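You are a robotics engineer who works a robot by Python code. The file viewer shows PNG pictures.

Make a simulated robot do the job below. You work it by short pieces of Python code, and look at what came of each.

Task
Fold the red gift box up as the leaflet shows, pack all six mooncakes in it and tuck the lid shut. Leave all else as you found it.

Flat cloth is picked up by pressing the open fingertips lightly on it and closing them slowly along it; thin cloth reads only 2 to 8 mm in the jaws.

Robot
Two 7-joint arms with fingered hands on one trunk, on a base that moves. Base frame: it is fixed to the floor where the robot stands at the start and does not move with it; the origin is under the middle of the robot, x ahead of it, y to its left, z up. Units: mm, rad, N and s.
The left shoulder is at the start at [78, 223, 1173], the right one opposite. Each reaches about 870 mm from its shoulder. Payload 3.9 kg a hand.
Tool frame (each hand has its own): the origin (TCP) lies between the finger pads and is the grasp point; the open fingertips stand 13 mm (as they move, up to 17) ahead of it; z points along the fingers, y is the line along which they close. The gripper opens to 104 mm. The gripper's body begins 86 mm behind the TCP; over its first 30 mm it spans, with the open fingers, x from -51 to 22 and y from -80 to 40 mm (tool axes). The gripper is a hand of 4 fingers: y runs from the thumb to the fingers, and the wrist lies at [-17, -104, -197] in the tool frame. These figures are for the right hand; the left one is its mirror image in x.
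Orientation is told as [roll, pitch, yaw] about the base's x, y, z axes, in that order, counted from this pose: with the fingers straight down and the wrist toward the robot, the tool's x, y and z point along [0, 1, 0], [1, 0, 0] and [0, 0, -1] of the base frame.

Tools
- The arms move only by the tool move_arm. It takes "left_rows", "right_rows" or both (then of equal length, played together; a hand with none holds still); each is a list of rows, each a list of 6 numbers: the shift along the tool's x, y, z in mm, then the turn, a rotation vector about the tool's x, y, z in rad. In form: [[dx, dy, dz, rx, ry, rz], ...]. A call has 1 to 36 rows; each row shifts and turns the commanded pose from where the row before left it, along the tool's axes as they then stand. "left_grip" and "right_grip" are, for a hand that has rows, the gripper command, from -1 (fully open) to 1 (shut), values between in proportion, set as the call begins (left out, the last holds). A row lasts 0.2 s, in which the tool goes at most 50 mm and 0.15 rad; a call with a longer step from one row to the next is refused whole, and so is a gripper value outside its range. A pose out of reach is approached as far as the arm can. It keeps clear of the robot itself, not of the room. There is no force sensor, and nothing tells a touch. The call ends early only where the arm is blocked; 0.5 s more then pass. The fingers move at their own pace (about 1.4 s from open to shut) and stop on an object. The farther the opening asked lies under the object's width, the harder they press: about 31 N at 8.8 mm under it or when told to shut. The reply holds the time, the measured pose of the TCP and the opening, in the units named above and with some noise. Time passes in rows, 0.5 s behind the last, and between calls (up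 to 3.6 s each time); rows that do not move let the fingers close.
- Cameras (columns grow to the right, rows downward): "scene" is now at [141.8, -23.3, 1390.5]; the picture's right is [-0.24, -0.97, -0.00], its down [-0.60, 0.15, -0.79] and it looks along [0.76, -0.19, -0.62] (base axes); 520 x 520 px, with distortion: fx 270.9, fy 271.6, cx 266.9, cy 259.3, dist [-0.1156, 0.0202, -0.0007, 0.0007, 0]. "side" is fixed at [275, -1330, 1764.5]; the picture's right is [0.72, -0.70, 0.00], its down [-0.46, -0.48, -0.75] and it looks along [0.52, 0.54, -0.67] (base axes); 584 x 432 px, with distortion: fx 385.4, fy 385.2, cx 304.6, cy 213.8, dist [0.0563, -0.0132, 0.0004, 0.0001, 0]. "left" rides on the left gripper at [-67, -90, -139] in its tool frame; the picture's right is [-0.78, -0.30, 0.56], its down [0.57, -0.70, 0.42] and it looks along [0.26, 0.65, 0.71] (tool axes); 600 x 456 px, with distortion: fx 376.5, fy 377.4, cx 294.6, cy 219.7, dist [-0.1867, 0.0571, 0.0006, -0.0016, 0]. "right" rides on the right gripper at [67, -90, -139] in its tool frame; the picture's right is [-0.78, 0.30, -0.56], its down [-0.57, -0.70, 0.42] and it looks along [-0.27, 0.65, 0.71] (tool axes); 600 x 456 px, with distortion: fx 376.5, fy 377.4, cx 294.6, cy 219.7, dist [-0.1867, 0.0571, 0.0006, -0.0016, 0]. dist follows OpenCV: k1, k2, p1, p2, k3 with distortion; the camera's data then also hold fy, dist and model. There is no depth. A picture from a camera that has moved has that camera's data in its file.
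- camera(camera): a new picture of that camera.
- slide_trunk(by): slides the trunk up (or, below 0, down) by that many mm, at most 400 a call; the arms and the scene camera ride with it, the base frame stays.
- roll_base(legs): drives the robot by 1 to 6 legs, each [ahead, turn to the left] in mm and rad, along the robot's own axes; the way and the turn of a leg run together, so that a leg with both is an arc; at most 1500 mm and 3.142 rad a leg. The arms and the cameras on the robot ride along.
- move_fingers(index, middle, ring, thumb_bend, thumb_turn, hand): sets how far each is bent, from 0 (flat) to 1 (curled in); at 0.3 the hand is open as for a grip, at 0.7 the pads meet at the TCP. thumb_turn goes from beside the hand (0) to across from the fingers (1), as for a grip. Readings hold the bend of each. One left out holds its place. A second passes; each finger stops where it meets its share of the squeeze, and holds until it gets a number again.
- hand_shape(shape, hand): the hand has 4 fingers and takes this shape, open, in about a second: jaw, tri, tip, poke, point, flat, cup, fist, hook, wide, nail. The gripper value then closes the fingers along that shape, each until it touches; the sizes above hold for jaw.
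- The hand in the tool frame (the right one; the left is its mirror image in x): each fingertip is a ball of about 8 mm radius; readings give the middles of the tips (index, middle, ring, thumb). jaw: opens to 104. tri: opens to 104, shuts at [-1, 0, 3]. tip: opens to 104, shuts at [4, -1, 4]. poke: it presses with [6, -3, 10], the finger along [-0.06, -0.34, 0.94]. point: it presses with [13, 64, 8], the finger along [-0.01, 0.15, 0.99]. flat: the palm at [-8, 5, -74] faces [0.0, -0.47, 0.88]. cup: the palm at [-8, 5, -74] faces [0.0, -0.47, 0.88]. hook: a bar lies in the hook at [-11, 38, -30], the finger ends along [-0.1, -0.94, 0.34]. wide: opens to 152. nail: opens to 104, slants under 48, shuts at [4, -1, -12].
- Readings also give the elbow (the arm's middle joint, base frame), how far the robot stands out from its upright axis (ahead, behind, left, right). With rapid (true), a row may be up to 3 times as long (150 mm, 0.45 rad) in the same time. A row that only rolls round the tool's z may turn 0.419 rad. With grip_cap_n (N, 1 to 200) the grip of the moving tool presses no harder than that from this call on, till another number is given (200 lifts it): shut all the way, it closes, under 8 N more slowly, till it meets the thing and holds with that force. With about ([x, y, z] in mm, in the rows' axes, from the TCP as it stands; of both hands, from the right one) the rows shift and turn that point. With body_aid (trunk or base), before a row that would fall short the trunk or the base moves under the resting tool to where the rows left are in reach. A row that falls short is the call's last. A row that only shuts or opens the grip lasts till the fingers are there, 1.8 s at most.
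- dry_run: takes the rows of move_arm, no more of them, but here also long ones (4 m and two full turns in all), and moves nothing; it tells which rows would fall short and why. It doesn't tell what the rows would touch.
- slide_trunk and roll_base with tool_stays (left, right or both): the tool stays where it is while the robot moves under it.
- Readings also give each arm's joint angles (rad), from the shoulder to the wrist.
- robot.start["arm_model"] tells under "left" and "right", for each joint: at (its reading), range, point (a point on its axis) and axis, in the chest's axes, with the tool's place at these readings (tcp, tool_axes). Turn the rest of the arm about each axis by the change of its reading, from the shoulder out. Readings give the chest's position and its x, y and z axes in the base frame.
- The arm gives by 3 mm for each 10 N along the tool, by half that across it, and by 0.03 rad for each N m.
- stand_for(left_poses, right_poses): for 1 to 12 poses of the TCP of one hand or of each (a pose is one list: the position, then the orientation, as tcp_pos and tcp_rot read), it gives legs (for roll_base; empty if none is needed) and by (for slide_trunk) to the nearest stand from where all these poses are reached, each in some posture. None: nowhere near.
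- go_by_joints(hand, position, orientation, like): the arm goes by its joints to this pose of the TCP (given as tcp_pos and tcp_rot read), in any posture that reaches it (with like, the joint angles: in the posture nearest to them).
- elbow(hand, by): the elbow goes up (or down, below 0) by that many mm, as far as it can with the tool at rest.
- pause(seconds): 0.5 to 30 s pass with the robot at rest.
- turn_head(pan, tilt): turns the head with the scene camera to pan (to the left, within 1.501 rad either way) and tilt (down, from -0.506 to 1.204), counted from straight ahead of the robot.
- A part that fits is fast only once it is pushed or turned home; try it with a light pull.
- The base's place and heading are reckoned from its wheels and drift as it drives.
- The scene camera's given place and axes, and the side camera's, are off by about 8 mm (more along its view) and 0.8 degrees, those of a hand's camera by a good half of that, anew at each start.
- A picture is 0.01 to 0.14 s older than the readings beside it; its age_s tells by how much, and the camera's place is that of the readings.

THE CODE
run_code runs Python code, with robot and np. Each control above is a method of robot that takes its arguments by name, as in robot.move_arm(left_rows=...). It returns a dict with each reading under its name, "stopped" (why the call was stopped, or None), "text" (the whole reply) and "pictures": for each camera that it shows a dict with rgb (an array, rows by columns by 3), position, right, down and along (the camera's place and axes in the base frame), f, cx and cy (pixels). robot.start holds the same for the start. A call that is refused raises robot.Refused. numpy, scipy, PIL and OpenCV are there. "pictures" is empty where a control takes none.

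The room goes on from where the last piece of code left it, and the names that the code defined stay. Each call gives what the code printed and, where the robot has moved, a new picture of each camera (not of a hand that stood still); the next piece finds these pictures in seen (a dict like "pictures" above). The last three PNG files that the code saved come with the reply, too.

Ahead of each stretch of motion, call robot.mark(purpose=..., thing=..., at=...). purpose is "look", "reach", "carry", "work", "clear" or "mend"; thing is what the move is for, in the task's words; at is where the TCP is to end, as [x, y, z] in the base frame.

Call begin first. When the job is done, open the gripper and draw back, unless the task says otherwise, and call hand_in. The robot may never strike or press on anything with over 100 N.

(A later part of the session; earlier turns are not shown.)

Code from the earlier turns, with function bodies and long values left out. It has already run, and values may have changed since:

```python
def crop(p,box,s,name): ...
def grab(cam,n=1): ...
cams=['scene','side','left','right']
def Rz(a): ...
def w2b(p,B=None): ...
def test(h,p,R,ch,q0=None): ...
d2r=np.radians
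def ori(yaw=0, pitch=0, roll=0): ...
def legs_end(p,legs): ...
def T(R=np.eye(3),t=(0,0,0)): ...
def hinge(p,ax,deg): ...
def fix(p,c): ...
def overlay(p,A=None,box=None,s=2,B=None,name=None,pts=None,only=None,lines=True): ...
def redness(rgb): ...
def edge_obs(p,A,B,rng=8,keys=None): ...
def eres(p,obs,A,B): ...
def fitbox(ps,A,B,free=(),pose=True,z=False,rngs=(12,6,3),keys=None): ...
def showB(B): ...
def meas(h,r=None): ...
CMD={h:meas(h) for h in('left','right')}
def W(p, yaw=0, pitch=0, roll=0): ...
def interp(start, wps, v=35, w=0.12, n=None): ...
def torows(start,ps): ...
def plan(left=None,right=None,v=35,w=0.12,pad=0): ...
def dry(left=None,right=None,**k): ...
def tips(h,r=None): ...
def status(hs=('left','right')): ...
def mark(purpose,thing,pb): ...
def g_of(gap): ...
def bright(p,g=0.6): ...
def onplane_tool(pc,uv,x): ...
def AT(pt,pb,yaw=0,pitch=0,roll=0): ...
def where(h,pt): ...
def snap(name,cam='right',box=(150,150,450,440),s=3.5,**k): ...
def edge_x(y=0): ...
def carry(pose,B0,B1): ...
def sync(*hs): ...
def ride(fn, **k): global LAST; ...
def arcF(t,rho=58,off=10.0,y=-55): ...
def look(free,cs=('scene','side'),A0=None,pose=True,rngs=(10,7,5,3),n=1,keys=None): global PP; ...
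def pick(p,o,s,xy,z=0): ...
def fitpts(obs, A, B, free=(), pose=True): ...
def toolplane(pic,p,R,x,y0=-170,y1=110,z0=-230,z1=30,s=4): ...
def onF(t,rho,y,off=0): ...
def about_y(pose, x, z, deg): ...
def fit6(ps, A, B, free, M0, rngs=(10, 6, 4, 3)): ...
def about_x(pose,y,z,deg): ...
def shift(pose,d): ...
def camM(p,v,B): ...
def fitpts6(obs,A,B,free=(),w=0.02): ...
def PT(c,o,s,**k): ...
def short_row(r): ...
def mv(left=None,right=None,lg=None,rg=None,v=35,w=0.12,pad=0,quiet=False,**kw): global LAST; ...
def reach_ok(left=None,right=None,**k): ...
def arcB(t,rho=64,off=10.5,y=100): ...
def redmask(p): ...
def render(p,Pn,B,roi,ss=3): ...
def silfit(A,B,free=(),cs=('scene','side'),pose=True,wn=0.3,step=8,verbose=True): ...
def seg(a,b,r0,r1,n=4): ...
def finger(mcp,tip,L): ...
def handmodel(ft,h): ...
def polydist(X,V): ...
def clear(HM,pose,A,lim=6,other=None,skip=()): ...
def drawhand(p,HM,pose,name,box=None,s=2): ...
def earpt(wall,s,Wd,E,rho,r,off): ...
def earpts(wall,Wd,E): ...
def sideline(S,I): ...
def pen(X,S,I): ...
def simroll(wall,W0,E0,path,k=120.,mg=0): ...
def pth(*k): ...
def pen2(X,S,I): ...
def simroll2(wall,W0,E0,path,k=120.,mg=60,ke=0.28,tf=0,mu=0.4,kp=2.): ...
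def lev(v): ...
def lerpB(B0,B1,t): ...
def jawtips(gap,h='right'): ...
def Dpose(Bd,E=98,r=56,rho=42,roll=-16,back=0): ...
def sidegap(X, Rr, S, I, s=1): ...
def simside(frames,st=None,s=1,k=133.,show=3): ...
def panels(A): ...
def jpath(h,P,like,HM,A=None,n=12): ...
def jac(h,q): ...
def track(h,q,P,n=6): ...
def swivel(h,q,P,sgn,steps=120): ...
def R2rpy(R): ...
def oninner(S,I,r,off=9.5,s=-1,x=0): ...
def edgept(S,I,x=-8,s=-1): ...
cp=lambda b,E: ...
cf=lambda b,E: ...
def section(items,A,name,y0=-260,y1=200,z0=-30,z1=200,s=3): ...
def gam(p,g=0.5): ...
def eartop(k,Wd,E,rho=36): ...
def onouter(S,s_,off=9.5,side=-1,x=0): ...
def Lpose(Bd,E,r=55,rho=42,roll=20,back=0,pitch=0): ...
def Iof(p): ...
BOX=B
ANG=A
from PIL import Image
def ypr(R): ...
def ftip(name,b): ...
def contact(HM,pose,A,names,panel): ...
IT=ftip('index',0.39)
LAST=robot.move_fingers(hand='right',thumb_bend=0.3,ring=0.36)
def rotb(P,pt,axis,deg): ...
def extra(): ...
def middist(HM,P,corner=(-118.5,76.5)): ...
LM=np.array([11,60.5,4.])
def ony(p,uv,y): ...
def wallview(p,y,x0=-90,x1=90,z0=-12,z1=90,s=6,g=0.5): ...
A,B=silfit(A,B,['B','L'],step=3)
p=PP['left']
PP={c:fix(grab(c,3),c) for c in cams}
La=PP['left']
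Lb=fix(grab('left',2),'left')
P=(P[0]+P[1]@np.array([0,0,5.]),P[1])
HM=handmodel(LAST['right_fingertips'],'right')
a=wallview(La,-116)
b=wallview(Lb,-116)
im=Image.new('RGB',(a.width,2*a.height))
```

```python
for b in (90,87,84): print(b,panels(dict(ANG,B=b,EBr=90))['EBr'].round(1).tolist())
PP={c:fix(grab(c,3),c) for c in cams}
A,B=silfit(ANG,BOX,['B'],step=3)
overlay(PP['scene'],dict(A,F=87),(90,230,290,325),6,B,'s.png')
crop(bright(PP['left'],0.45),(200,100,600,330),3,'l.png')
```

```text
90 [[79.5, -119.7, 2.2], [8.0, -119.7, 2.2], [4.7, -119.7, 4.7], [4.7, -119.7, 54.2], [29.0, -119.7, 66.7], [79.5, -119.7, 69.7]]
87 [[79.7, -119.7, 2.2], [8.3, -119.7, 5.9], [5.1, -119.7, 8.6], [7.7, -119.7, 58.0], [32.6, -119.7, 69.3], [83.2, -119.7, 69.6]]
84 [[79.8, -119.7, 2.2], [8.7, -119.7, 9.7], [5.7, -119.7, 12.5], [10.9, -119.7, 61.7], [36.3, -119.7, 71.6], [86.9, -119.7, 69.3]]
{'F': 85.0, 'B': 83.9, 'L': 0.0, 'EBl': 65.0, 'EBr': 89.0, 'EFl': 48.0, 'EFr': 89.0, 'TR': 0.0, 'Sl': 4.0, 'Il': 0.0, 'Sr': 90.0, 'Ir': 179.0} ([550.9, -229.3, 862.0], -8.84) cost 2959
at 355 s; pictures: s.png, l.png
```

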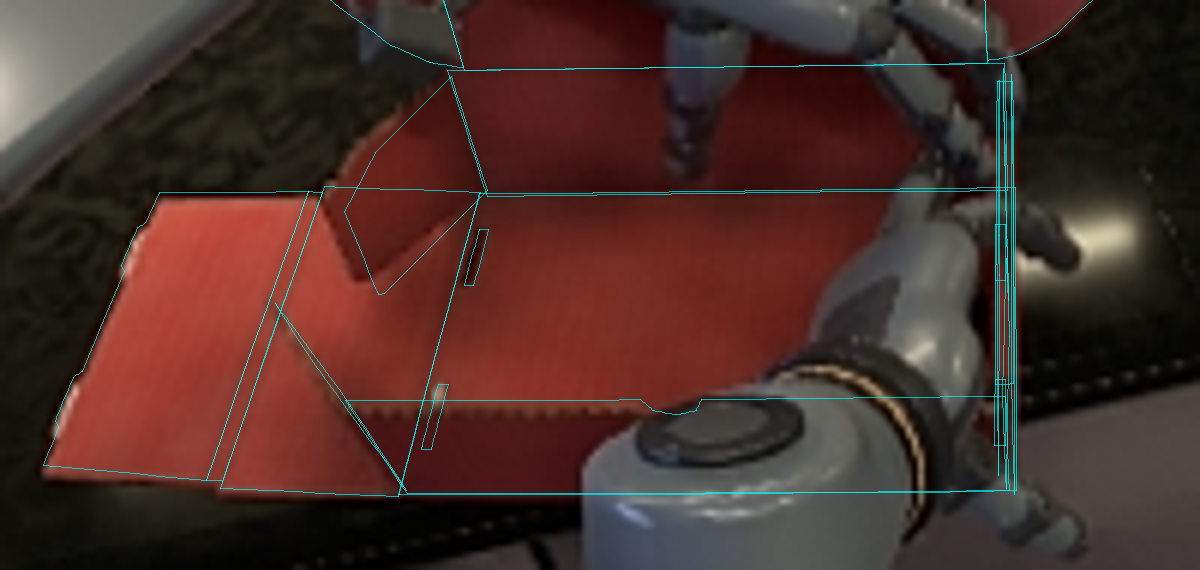

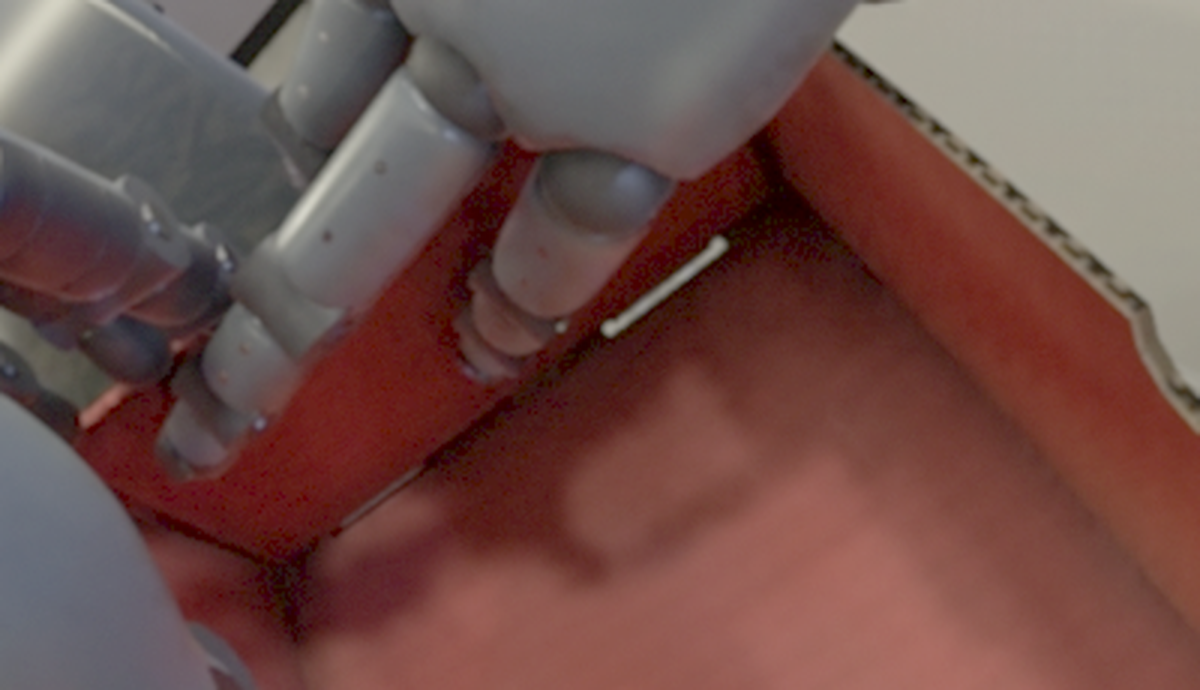

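```python
ft=np.array(LAST['right_fingertips']); M0=meas('right')
for ty,tz in ((-58,1.5),(-45,4),(-30,5),(-15,4)):
    f2=ft.copy(); f2[3]=[0,ty,tz]; HM=handmodel(f2,'right')
    print(ty,[contact(HM,M0,dict(ANG,F=F),('thenar','thumb','thumbtip'),'F') for F in (84,90)],clear(HM,M0,dict(ANG,F=90),lim=4))
crop(bright(PP['right'],0.5),(150,100,520,456),3,'r.png')
```

```text
-58 [(np.float64(7.9), array([-109.,  -92.,   75.]), array([-115., -139.,   23.])), (np.float64(15.3), array([-109.,  -90.,   77.]), array([-115., -139.,   23.]))] ring/Sr -3, ring/Rr -3, ringtip/Rr -1, indextip/Ir -1, ring/Ir -0, ringtip/Sr -0, indextip/EFr 3
-45 [(np.float64(7.8), array([-109.,  -92.,   75.]), array([-101., -138.,   23.])), (np.float64(15.2), array([-109.,  -90.,   77.]), array([-101., -138.,   23.]))] ring/Sr -3, ring/Rr -3, ringtip/Rr -1, indextip/Ir -1, ring/Ir -0, ringtip/Sr -0, indextip/EFr 3
-30 [(np.float64(3.4), array([ -93., -128.,   34.]), array([ -87., -135.,   24.])), (np.float64(6.1), array([ -90., -131.,   30.]), array([ -87., -135.,   24.]))] ring/Sr -3, ring/Rr -3, ringtip/Rr -1, indextip/Ir -1, ring/Ir -0, ringtip/Sr -0, indextip/EFr 3, thumbtip/Sr 4
-15 [(np.float64(-7.1), array([ -85., -123.,   39.]), array([ -73., -131.,   27.])), (np.float64(-4.8), array([ -81., -126.,   35.]), array([ -73., -131.,   27.]))] thumbtip/Sr -7, thumbtip/F -4, thumbtip/EFr -4, thumb/Sr -4, ring/Sr -3, ring/Rr -3, thumb/EFr -2, thumb/F -2, ringtip/Rr -1, indextip/Ir -1, ring/Ir -0, ringtip/Sr -0, thumbtip/Ir 0, thumb/Ir 2, indextip/EFr 3
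at 355 s; pictures: r.png
```

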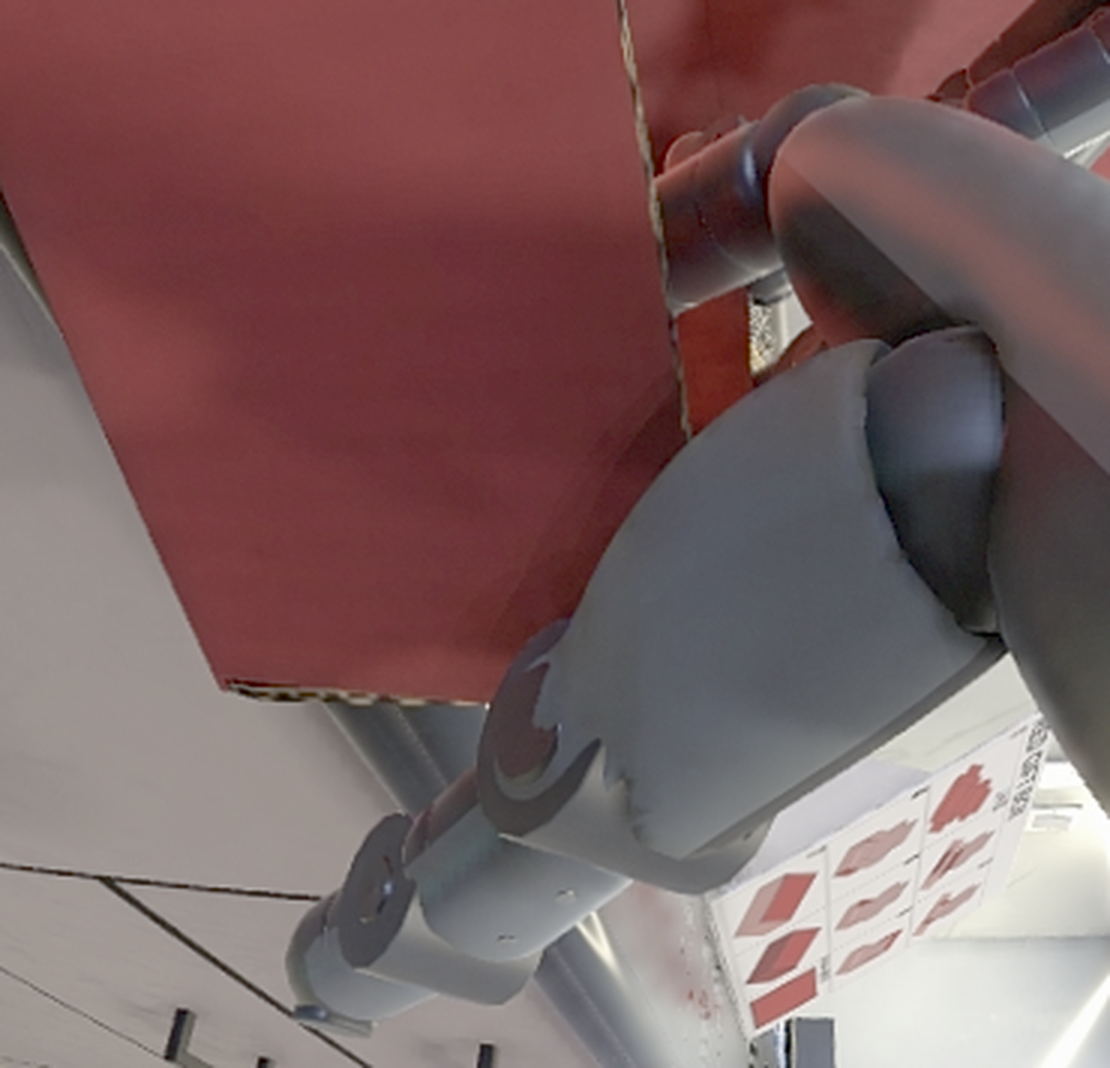

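```python
BOX.update(B); 
overlay(PP['scene'],dict(ANG,F=84,B=84,EBl=52,EFl=48),(125,230,185,320),10,BOX,'s.png')
overlay(PP['side'],dict(ANG,F=84,B=84,EBl=52,EFl=48),(85,160,145,230),12,BOX,'d.png',only=('EFl','EBl','F','Sl'))
```

```text
at 355 s; pictures: s.png, d.png
```

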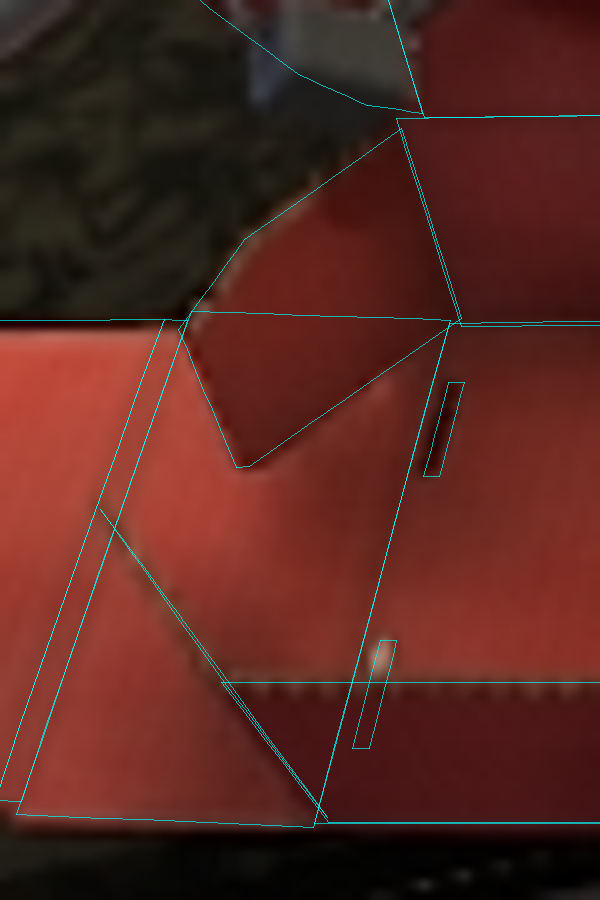

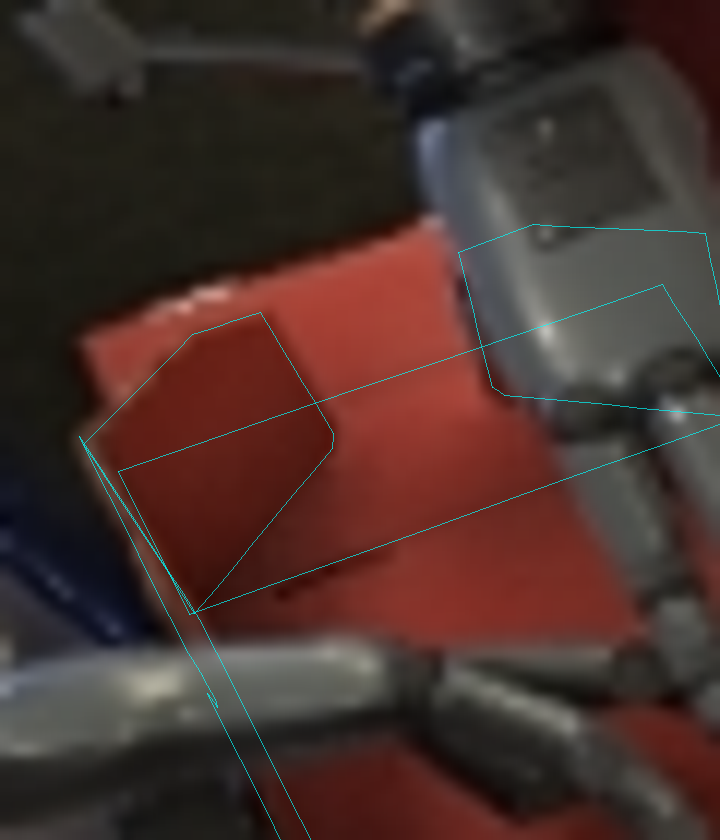

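```python
ANG.update(F=83.5,B=84,EBl=52,EFl=48,Sl=1)
HR=(handmodel(LAST['right_fingertips'],'right'),meas('right'))
def Fpose(Fd,E,r=48,rho=42,roll=0,back=0,pitch=0):
    p=earpt('F',1,90,E,rho,r,0); P=AT([0,0,3],p,-E,pitch,roll); P=(P[0]-back*P[1][:,2],P[1])
    return rotb(P,(-79,0,-0.8),(0,1,0),Fd-90)
for gap in (44,3):
    HL=handmodel(jawtips(gap,'left'),'left')
    for roll in (0,8,16):
        for pitch in (0,15):
            P=Lpose(84,52,56,42,roll,0,pitch); print(gap,roll,pitch,w2b(P[0]).round(),'wrist',(P[0]+P[1]@[17,-104,-197]).round(),clear(HL,P,ANG,lim=8,other=HR))
    P=Fpose(83.5,48); print('F',w2b(P[0]).round(),ypr(P[1]),clear(HL,P,ANG,lim=8,other=HR))
print(LAST['chest_position'] if 'chest_position' in LAST else [k for k in LAST if 'chest' in k])
```

```text
44 0 0 [ 40. 155.  49.] wrist [ 722.  -27. 1098.] ring_w/Dl -17, palm/Dl -16, wrist/Dl -3
44 0 15 [ 41. 156.  48.] wrist [ 754.    7. 1062.] palm/Dl -15
44 8 0 [ 40. 155.  49.] wrist [ 703.   -6. 1101.] palm/Dl -10, ring_w/Dl -7, wrist/Dl 5
44 8 15 [ 40. 156.  48.] wrist [ 735.   27. 1064.] palm/Dl -11
44 16 0 [ 40. 156.  49.] wrist [ 684.   14. 1100.] palm/Dl 6
44 16 15 [ 40. 156.  48.] wrist [ 715.   47. 1063.] palm/Dl 2
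F [-49. 153.  48.] [-48.2   4.3   4.8] 
3 0 0 [ 40. 155.  49.] wrist [ 722.  -27. 1098.] ring_w/Dl -17, palm/Dl -16, wrist/Dl -3, indextip/EBl -1, ringtip/EBl -1, middletip/EBl -1, thumbtip/EBl 2, index/EBl 5
3 0 15 [ 41. 156.  48.] wrist [ 754.    7. 1062.] palm/Dl -15, ringtip/EBl -2, indextip/EBl -1, middletip/EBl -1, index/EBl 1, thumbtip/EBl 2, ring/EBl 6
3 8 0 [ 40. 155.  49.] wrist [ 703.   -6. 1101.] palm/Dl -10, ring_w/Dl -7, indextip/EBl -1, ringtip/EBl -1, middletip/EBl -1, thumbtip/EBl 2, index/EBl 5, wrist/Dl 5
3 8 15 [ 40. 156.  48.] wrist [ 735.   27. 1064.] palm/Dl -11, ringtip/EBl -3, middletip/EBl -1, indextip/EBl -0, index/EBl 1, thumbtip/EBl 2, ring/EBl 5
3 16 0 [ 40. 156.  49.] wrist [ 684.   14. 1100.] indextip/EBl -1, ringtip/EBl -1, middletip/EBl -1, thumbtip/EBl 2, index/EBl 5, palm/Dl 6
3 16 15 [ 40. 156.  48.] wrist [ 715.   47. 1063.] ringtip/EBl -4, middletip/EBl -1, indextip/EBl -0, index/EBl 2, thumbtip/EBl 2, palm/Dl 2, ring/EBl 4
F [-49. 153.  48.] [-48.2   4.3   4.8] indextip/EFl -1, middletip/EFl -1, ringtip/EFl 0, thumbtip/EFl 2, index/EFl 5
['chest position', 'chest axes']
at 355 s; pictures: none, as the robot has not moved
```

```python
HL=handmodel(jawtips(50,'left'),'left')
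wl=[AT(LM,(39,-115,92),-90,3,3),W((22,-45,122),-92,2,5),W((12,40,122),-105,0,11),W((14,130,112),-122,0,17),Lpose(84,52,56,42,18,42),Lpose(84,52,56,42,18,0)]
for P in interp(CMD['left'],wl,18,0.1)[1::2]: print(w2b(P[0]).round(),clear(HL,P,ANG,lim=6,other=HR))
assert reach_ok(left=wl)
mark('mend','red gift box: back wall upright by its left ear',w2b(wl[-1][0]))
mv(left=wl[:2],v=25,quiet=True)
P=rotb(CMD['right'],(0,-124,58),(1,0,0),-2.5)
mv(left=wl[2:],right=[P],lg=g_of(50),v=36,pad=0)
PP={c:fix(grab(c,2),c) for c in cams}
overlay(bright(PP['left'],0.6),ANG,None,2,BOX,'l.png',only=('EBl','EFl','F'))
```

```text
[ 28. -54.  92.] indextip/other middle -13
[ 22. -45. 122.] indextip/other middle 8
[ 18. -11. 122.] 
[ 14.  23. 122.] 
[ 12.  55. 120.] 
[ 13.  85. 117.] 
[ 14. 115. 114.] 
[ 21. 141. 104.] 
[ 34. 164.  89.] 
[ 38. 158.  62.] 
left tcp [ 35.9 154.2  50.5] err [-3.7 -1.4  2. ] [-0.3  0.1 -0.4] gap 50.5 tips [[8.0, 132.7, 46.9], [24.4, 120.6, 51.7], [40.3, 109.5, 60.3], [57.2, 180.2, 45.2]] elbow [-253.  291.  261.]
right tcp [ -58.2 -125.5   32.2] err [-1.5  1.9  2.2] [ 0.5 -0.6  0.1] gap 92.2 tips [[-11.4, -109.1, 27.3], [39.8, -97.4, 68.4], [-9.1, -142.1, 57.3], [-113.5, -142.3, 24.7]] elbow [-247. -392.  166.]
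at 359 s; pictures: scene, left, side, l.png
```

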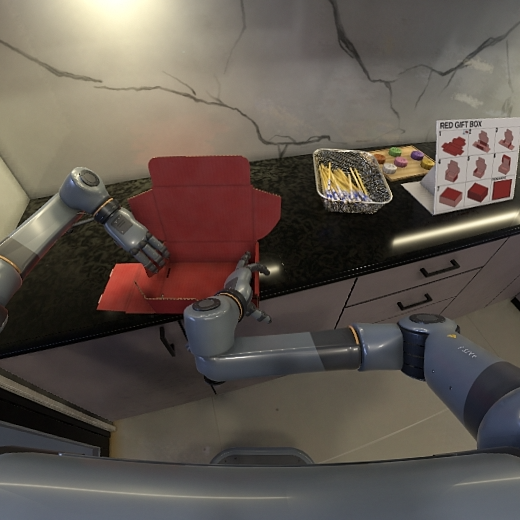

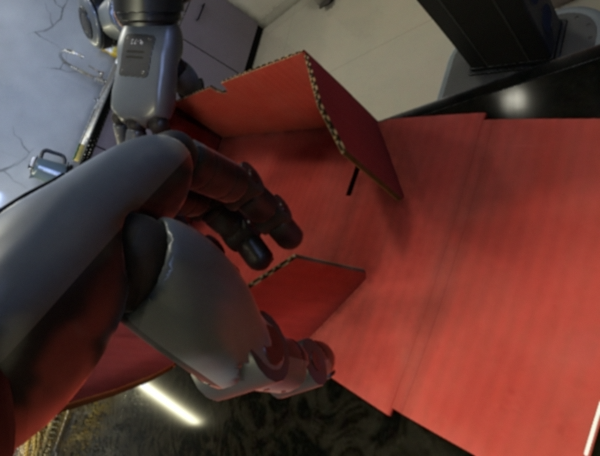

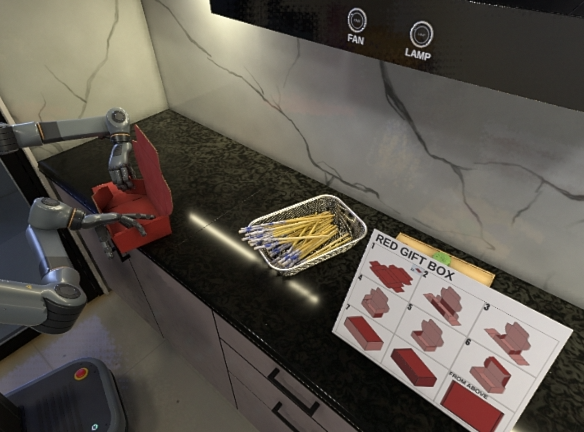

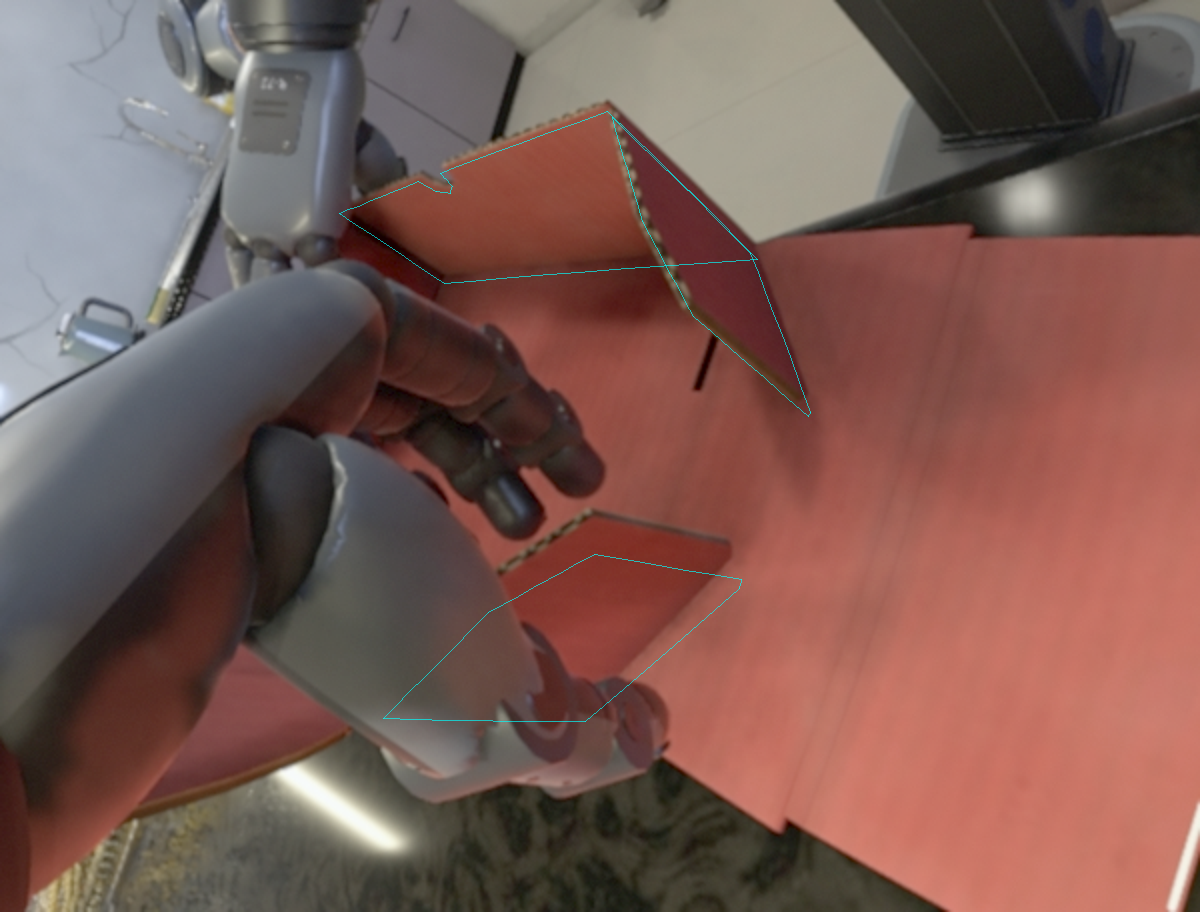

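```python
mark('work','red gift box: back wall upright by its left ear',w2b(Lpose(92,80,56,42,14)[0]))
mv(left=[shift(Lpose(84,58,56,42,18),(1.5,0,-1))],lg=1,v=3,pad=2,quiet=True)
wl=[shift(Lpose(87,70,56,42,16),(1.5,0,-2)),shift(Lpose(92,84,56,42,12),(1.5,0,-5))]
print(clear(handmodel(jawtips(3,'left'),'left'),wl[-1],dict(ANG,B=91,EBl=84),lim=6))
mv(left=wl,v=8,w=0.08,pad=1); status(['right'])
PP={c:fix(grab(c,2),c) for c in cams}
A,B=silfit(dict(ANG,EBl=84,B=88),BOX,['B'],step=4)
overlay(PP['scene'],A,(90,140,300,330),5,B,'s.png')
```

```text
indextip/EBl -1, middletip/EBl -1, ringtip/EBl -1, thumbtip/EBl 2, index/EBl 5
left tcp [ 20.5 124.2  43.1] err [-2.6 -2.3  6. ] [-0.5 -0.3  0. ] gap 0.3 tips [[14.6, 121.3, 36.9], [30.9, 118.0, 42.5], [48.9, 115.5, 50.7], [22.9, 132.7, 40.0]] elbow [-327.  334.  244.]
right tcp [ -58.6 -125.5   32.3] err [-1.9  1.8  2.3] [ 0.4 -0.6  0.1] gap 92.3 tips [[-11.8, -109.2, 27.5], [39.4, -97.4, 68.6], [-8.1, -142.2, 57.4], [-113.9, -142.4, 24.7]] elbow [-247. -392.  166.]
{'F': 83.5, 'B': 89.9, 'L': 0.0, 'EBl': 84.0, 'EBr': 89.0, 'EFl': 48.0, 'EFr': 89.0, 'TR': 0.0, 'Sl': 1.0, 'Il': 0.0, 'Sr': 90.0, 'Ir': 179.0} ([551.2, -229.7, 862.0], -9.1) cost 1496
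at 362 s; pictures: scene, left, side, s.png
```

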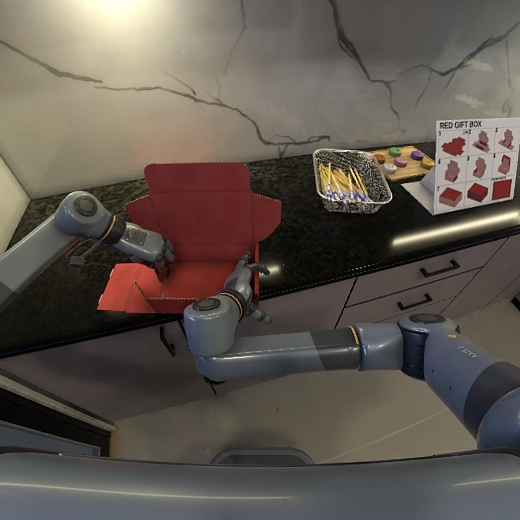

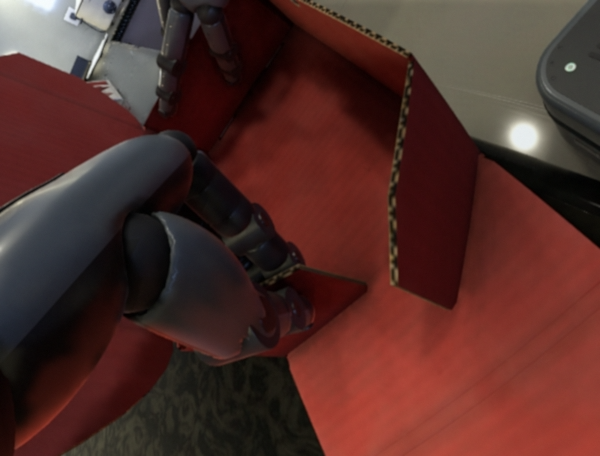

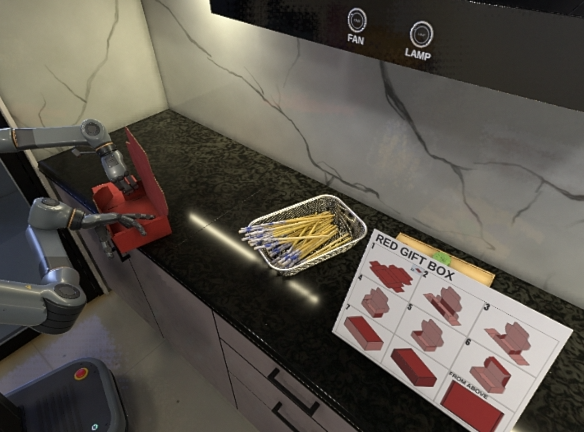

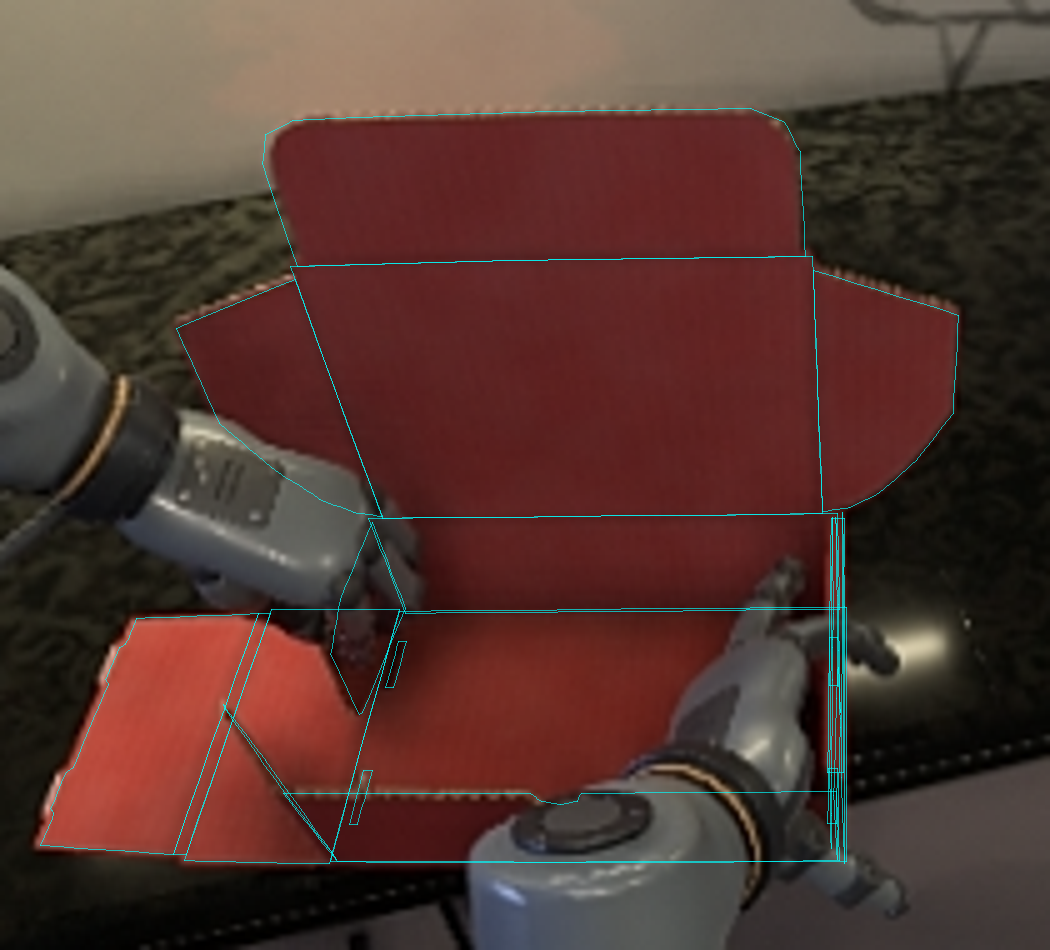

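```python
BOX.update(B); ANG.update(B=90,EBl=68)
HL=handmodel(jawtips(46,'left'),'left')
c=CMD['left']; up=(c[0]-c[1][:,2]*8,c[1])
wl=[(c[0]-c[1][:,2]*48+Rz(BOX['th'])@[-4,4,0],c[1]),W((-25,148,98),-66,2,8),Fpose(83.5,48,46,42,0,35),Fpose(83.5,48,46,42,0,0)]
for P in interp(up,wl,12,0.1)[1::2]: print(w2b(P[0]).round(),clear(HL,P,ANG,lim=4))
mark('mend','red gift box: front wall upright by its left ear',w2b(wl[-1][0]))
mv(left=[up],lg=g_of(46),v=4,pad=1,quiet=True)
mv(left=wl,v=30,w=0.14); status(['right'])
PP={c:fix(grab(c,2),c) for c in cams}
A,B=silfit(ANG,BOX,['B'],step=4)
overlay(bright(PP['left'],0.6),A,None,2,B,'l.png',only=('EBl','EFl','F'))
```

```text
[ 14. 130.  64.] 
[  7. 132.  84.] 
[ -4. 137.  88.] 
[-14. 143.  93.] 
[-25. 148.  98.] 
[-40. 150.  90.] 
[-54. 151.  83.] 
[-51. 151.  59.] 
left tcp [-49.9 148.3  49.4] err [ 0.3 -3.   1.6] [ 0.   0.1 -0.1] gap 45.5 tips [[-36.4, 118.5, 46.7], [-21.3, 132.8, 49.2], [-5.7, 146.9, 54.3], [-70.8, 171.2, 44.1]] elbow [-428.  382.  314.]
right tcp [ -58.  -125.3   32.4] err [-1.5  2.   2.4] [ 0.5 -0.7  0.2] gap 92.1 tips [[-11.3, -108.6, 27.6], [39.8, -96.5, 68.8], [-7.8, -142.0, 57.4], [-113.2, -142.5, 24.8]] elbow [-245. -389.  166.]
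{'F': 83.5, 'B': 88.9, 'L': 0.0, 'EBl': 68.0, 'EBr': 89.0, 'EFl': 48.0, 'EFr': 89.0, 'TR': 0.0, 'Sl': 1.0, 'Il': 0.0, 'Sr': 90.0, 'Ir': 179.0} ([551.0, -230.0, 862.0], -8.31) cost 1534
at 366 s; pictures: scene, left, side, l.png
```

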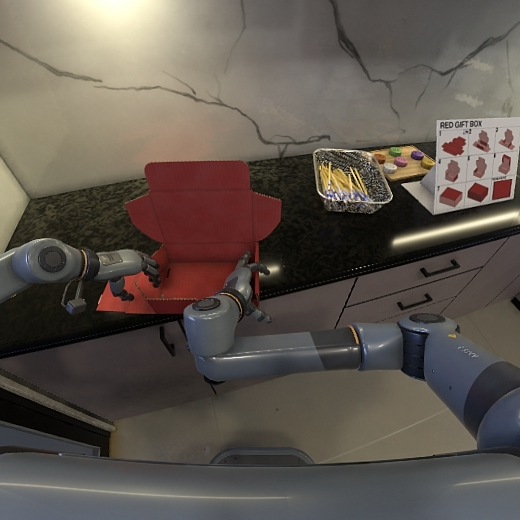

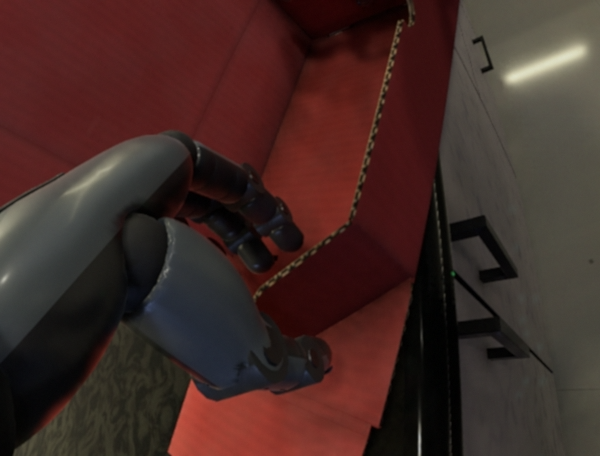

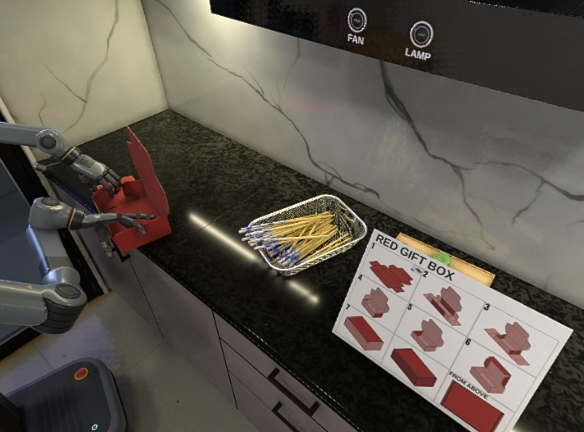

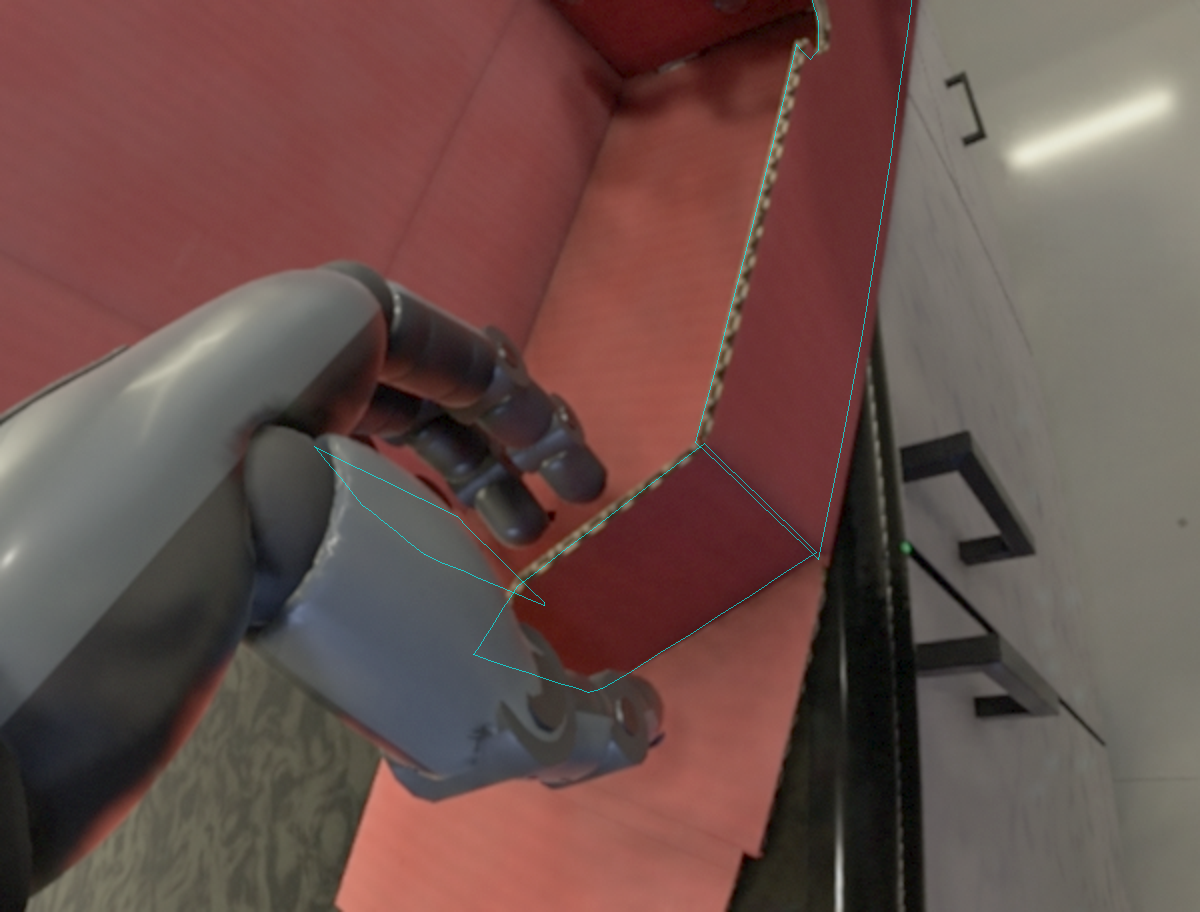

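```python
BOX.update(B); ANG.update(B=89)
mark('work','red gift box: front wall upright by its left ear',w2b(Fpose(92,86,46)[0]))
mv(left=[shift(Fpose(83.5,48,46),(0,1.5,-1))],lg=1,v=3,pad=2,quiet=True)
wl=[shift(Fpose(87,68,46),(1,2,-2.5)),shift(Fpose(92,86,46),(1.5,2,-6))]
mv(left=wl,v=8,w=0.09,pad=1); status(['right'])
PP={c:fix(grab(c,2),c) for c in cams}
A,B=silfit(dict(ANG,EFl=86,F=90),BOX,['B'],step=3)
overlay(PP['scene'],A,(90,230,290,325),6,B,'s.png')
wallview(PP['left'],-116,s=4,g=0.45).save('l.png')
```

```text
left tcp [-31.2 123.1  40.8] err [-1.1 -2.7  4.2] [-0.2 -0.  -0.4] gap 0.0 tips [[-38.2, 117.8, 37.2], [-21.0, 119.9, 37.7], [-2.0, 124.4, 40.3], [-31.5, 132.3, 38.2]] elbow [-332.  349.  258.]
right tcp [ -59.6 -124.2   32.4] err [-1.6  2.   2.4] [ 0.5 -0.7  0.2] gap 92.1 tips [[-12.7, -108.1, 27.6], [38.5, -96.7, 68.8], [-9.7, -141.5, 57.4], [-115.0, -140.6, 24.8]] elbow [-250. -385.  166.]
{'F': 90.0, 'B': 88.7, 'L': 0.0, 'EBl': 68.0, 'EBr': 89.0, 'EFl': 86.0, 'EFr': 89.0, 'TR': 0.0, 'Sl': 1.0, 'Il': 0.0, 'Sr': 90.0, 'Ir': 179.0} ([551.2, -229.5, 862.0], -9.04) cost 1616
at 370 s; pictures: scene, left, side, s.png, l.png
```

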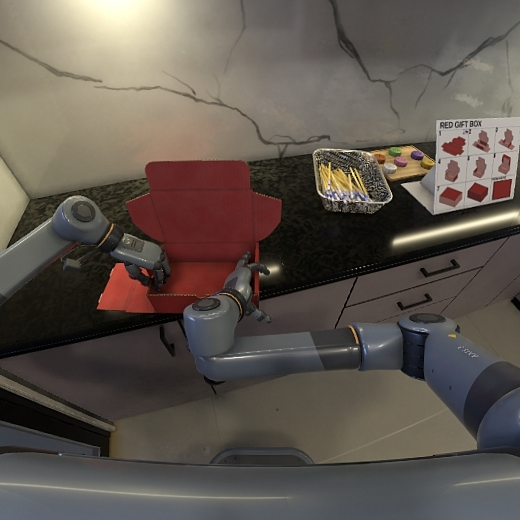

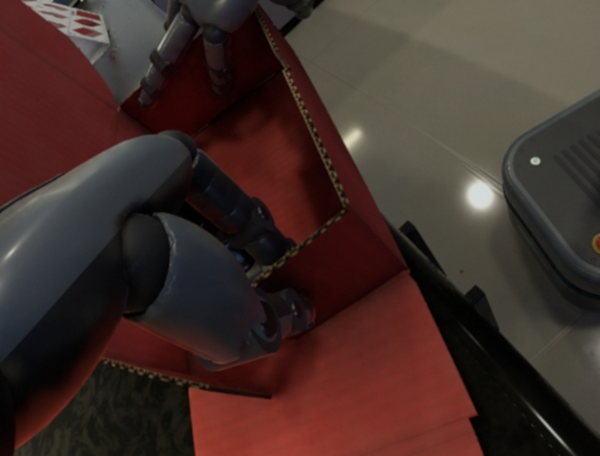

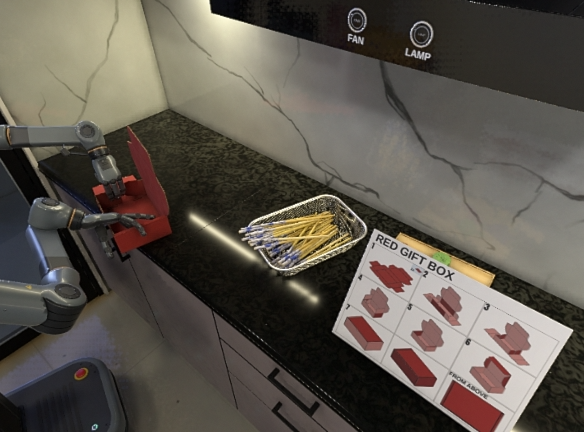

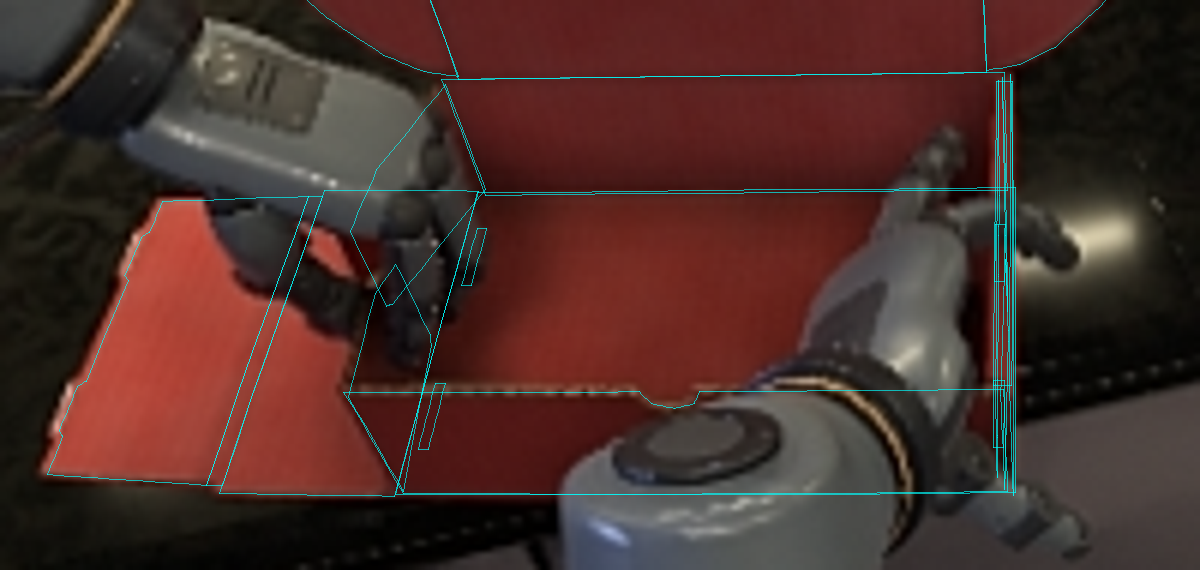

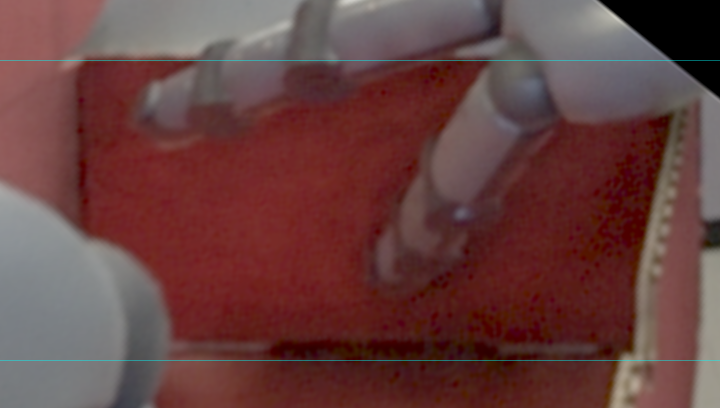

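```python
BOX.update(B); ANG.update(B=89,F=90.5,EFl=64,EBl=68)
HR=(handmodel(LAST['right_fingertips'],'right'),meas('right'))
c=CMD['left']; up=(c[0]-c[1][:,2]*9,c[1])
HL=handmodel(jawtips(104,'left'),'left')
wl=[(c[0]-c[1][:,2]*55+Rz(BOX['th'])@[0,4,0],c[1]),W((10,50,125),-88,2,5),W((22,-38,122),-89,3,6),AT(LM,(37,-117,98),-89,4,6)]
for P in interp(wl[0],wl[1:],15,0.1)[1::2]+[wl[-1],AT(LM,(37,-117,80),-89,4,6)]: print(w2b(P[0]).round(),clear(HL,P,ANG,lim=5,other=HR))
mark('reach','red gift box: top of the right wall',w2b(wl[-1][0]))
mv(left=[up],lg=g_of(40),v=5,pad=1,quiet=True)
mv(left=wl[:1],v=30,quiet=True)
mv(left=wl[1:],lg=-1,v=34,pad=1); status(['right'])
PP={c:fix(grab(c,2),c) for c in cams}
A,B=silfit(ANG,BOX,['B'],step=3)
overlay(PP['scene'],A,(90,230,290,325),6,B,'s.png')
wallview(PP['left'],-116).save('l.png')
```

```text
[-18. 106. 101.] 
[ -7.  84. 111.] 
[  4.  61. 120.] 
[ 12.  35. 124.] 
[ 16.   6. 124.] 
[ 20. -23. 122.] 
[ 23. -44. 114.] indextip/other middle 13
[ 25. -57.  97.] 
[ 25. -57.  97.] 
[ 25. -57.  79.] indextip/Ir -3, indextip/Rr -2, middletip/Ir -1, middletip/Rr -1, indextip/Sr 0, middletip/Sr 1, middletip/EBr 3, middletip/other middletip 7
left tcp [ 23.7 -59.8  97.3] err [-0.9 -3.1  0.7] [-0.  -0.   0.1] gap 93.7 tips [[13.2, -119.0, 97.6], [36.3, -118.9, 99.4], [58.3, -118.5, 104.7], [22.3, 0.4, 92.3]] elbow [-248.  272.  246.]
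right tcp [ -58.1 -125.4   32.4] err [-1.5  2.   2.4] [ 0.5 -0.7  0.2] gap 92.2 tips [[-11.3, -108.7, 27.6], [39.7, -96.7, 68.8], [-7.9, -142.1, 57.4], [-113.3, -142.5, 24.8]] elbow [-249. -392.  164.]
{'F': 90.5, 'B': 88.9, 'L': 0.0, 'EBl': 68.0, 'EBr': 89.0, 'EFl': 64.0, 'EFr': 89.0, 'TR': 0.0, 'Sl': 1.0, 'Il': 0.0, 'Sr': 90.0, 'Ir': 179.0} ([551.5, -229.1, 862.0], -9.04) cost 3139
at 375 s; pictures: scene, left, side, s.png, l.png
```

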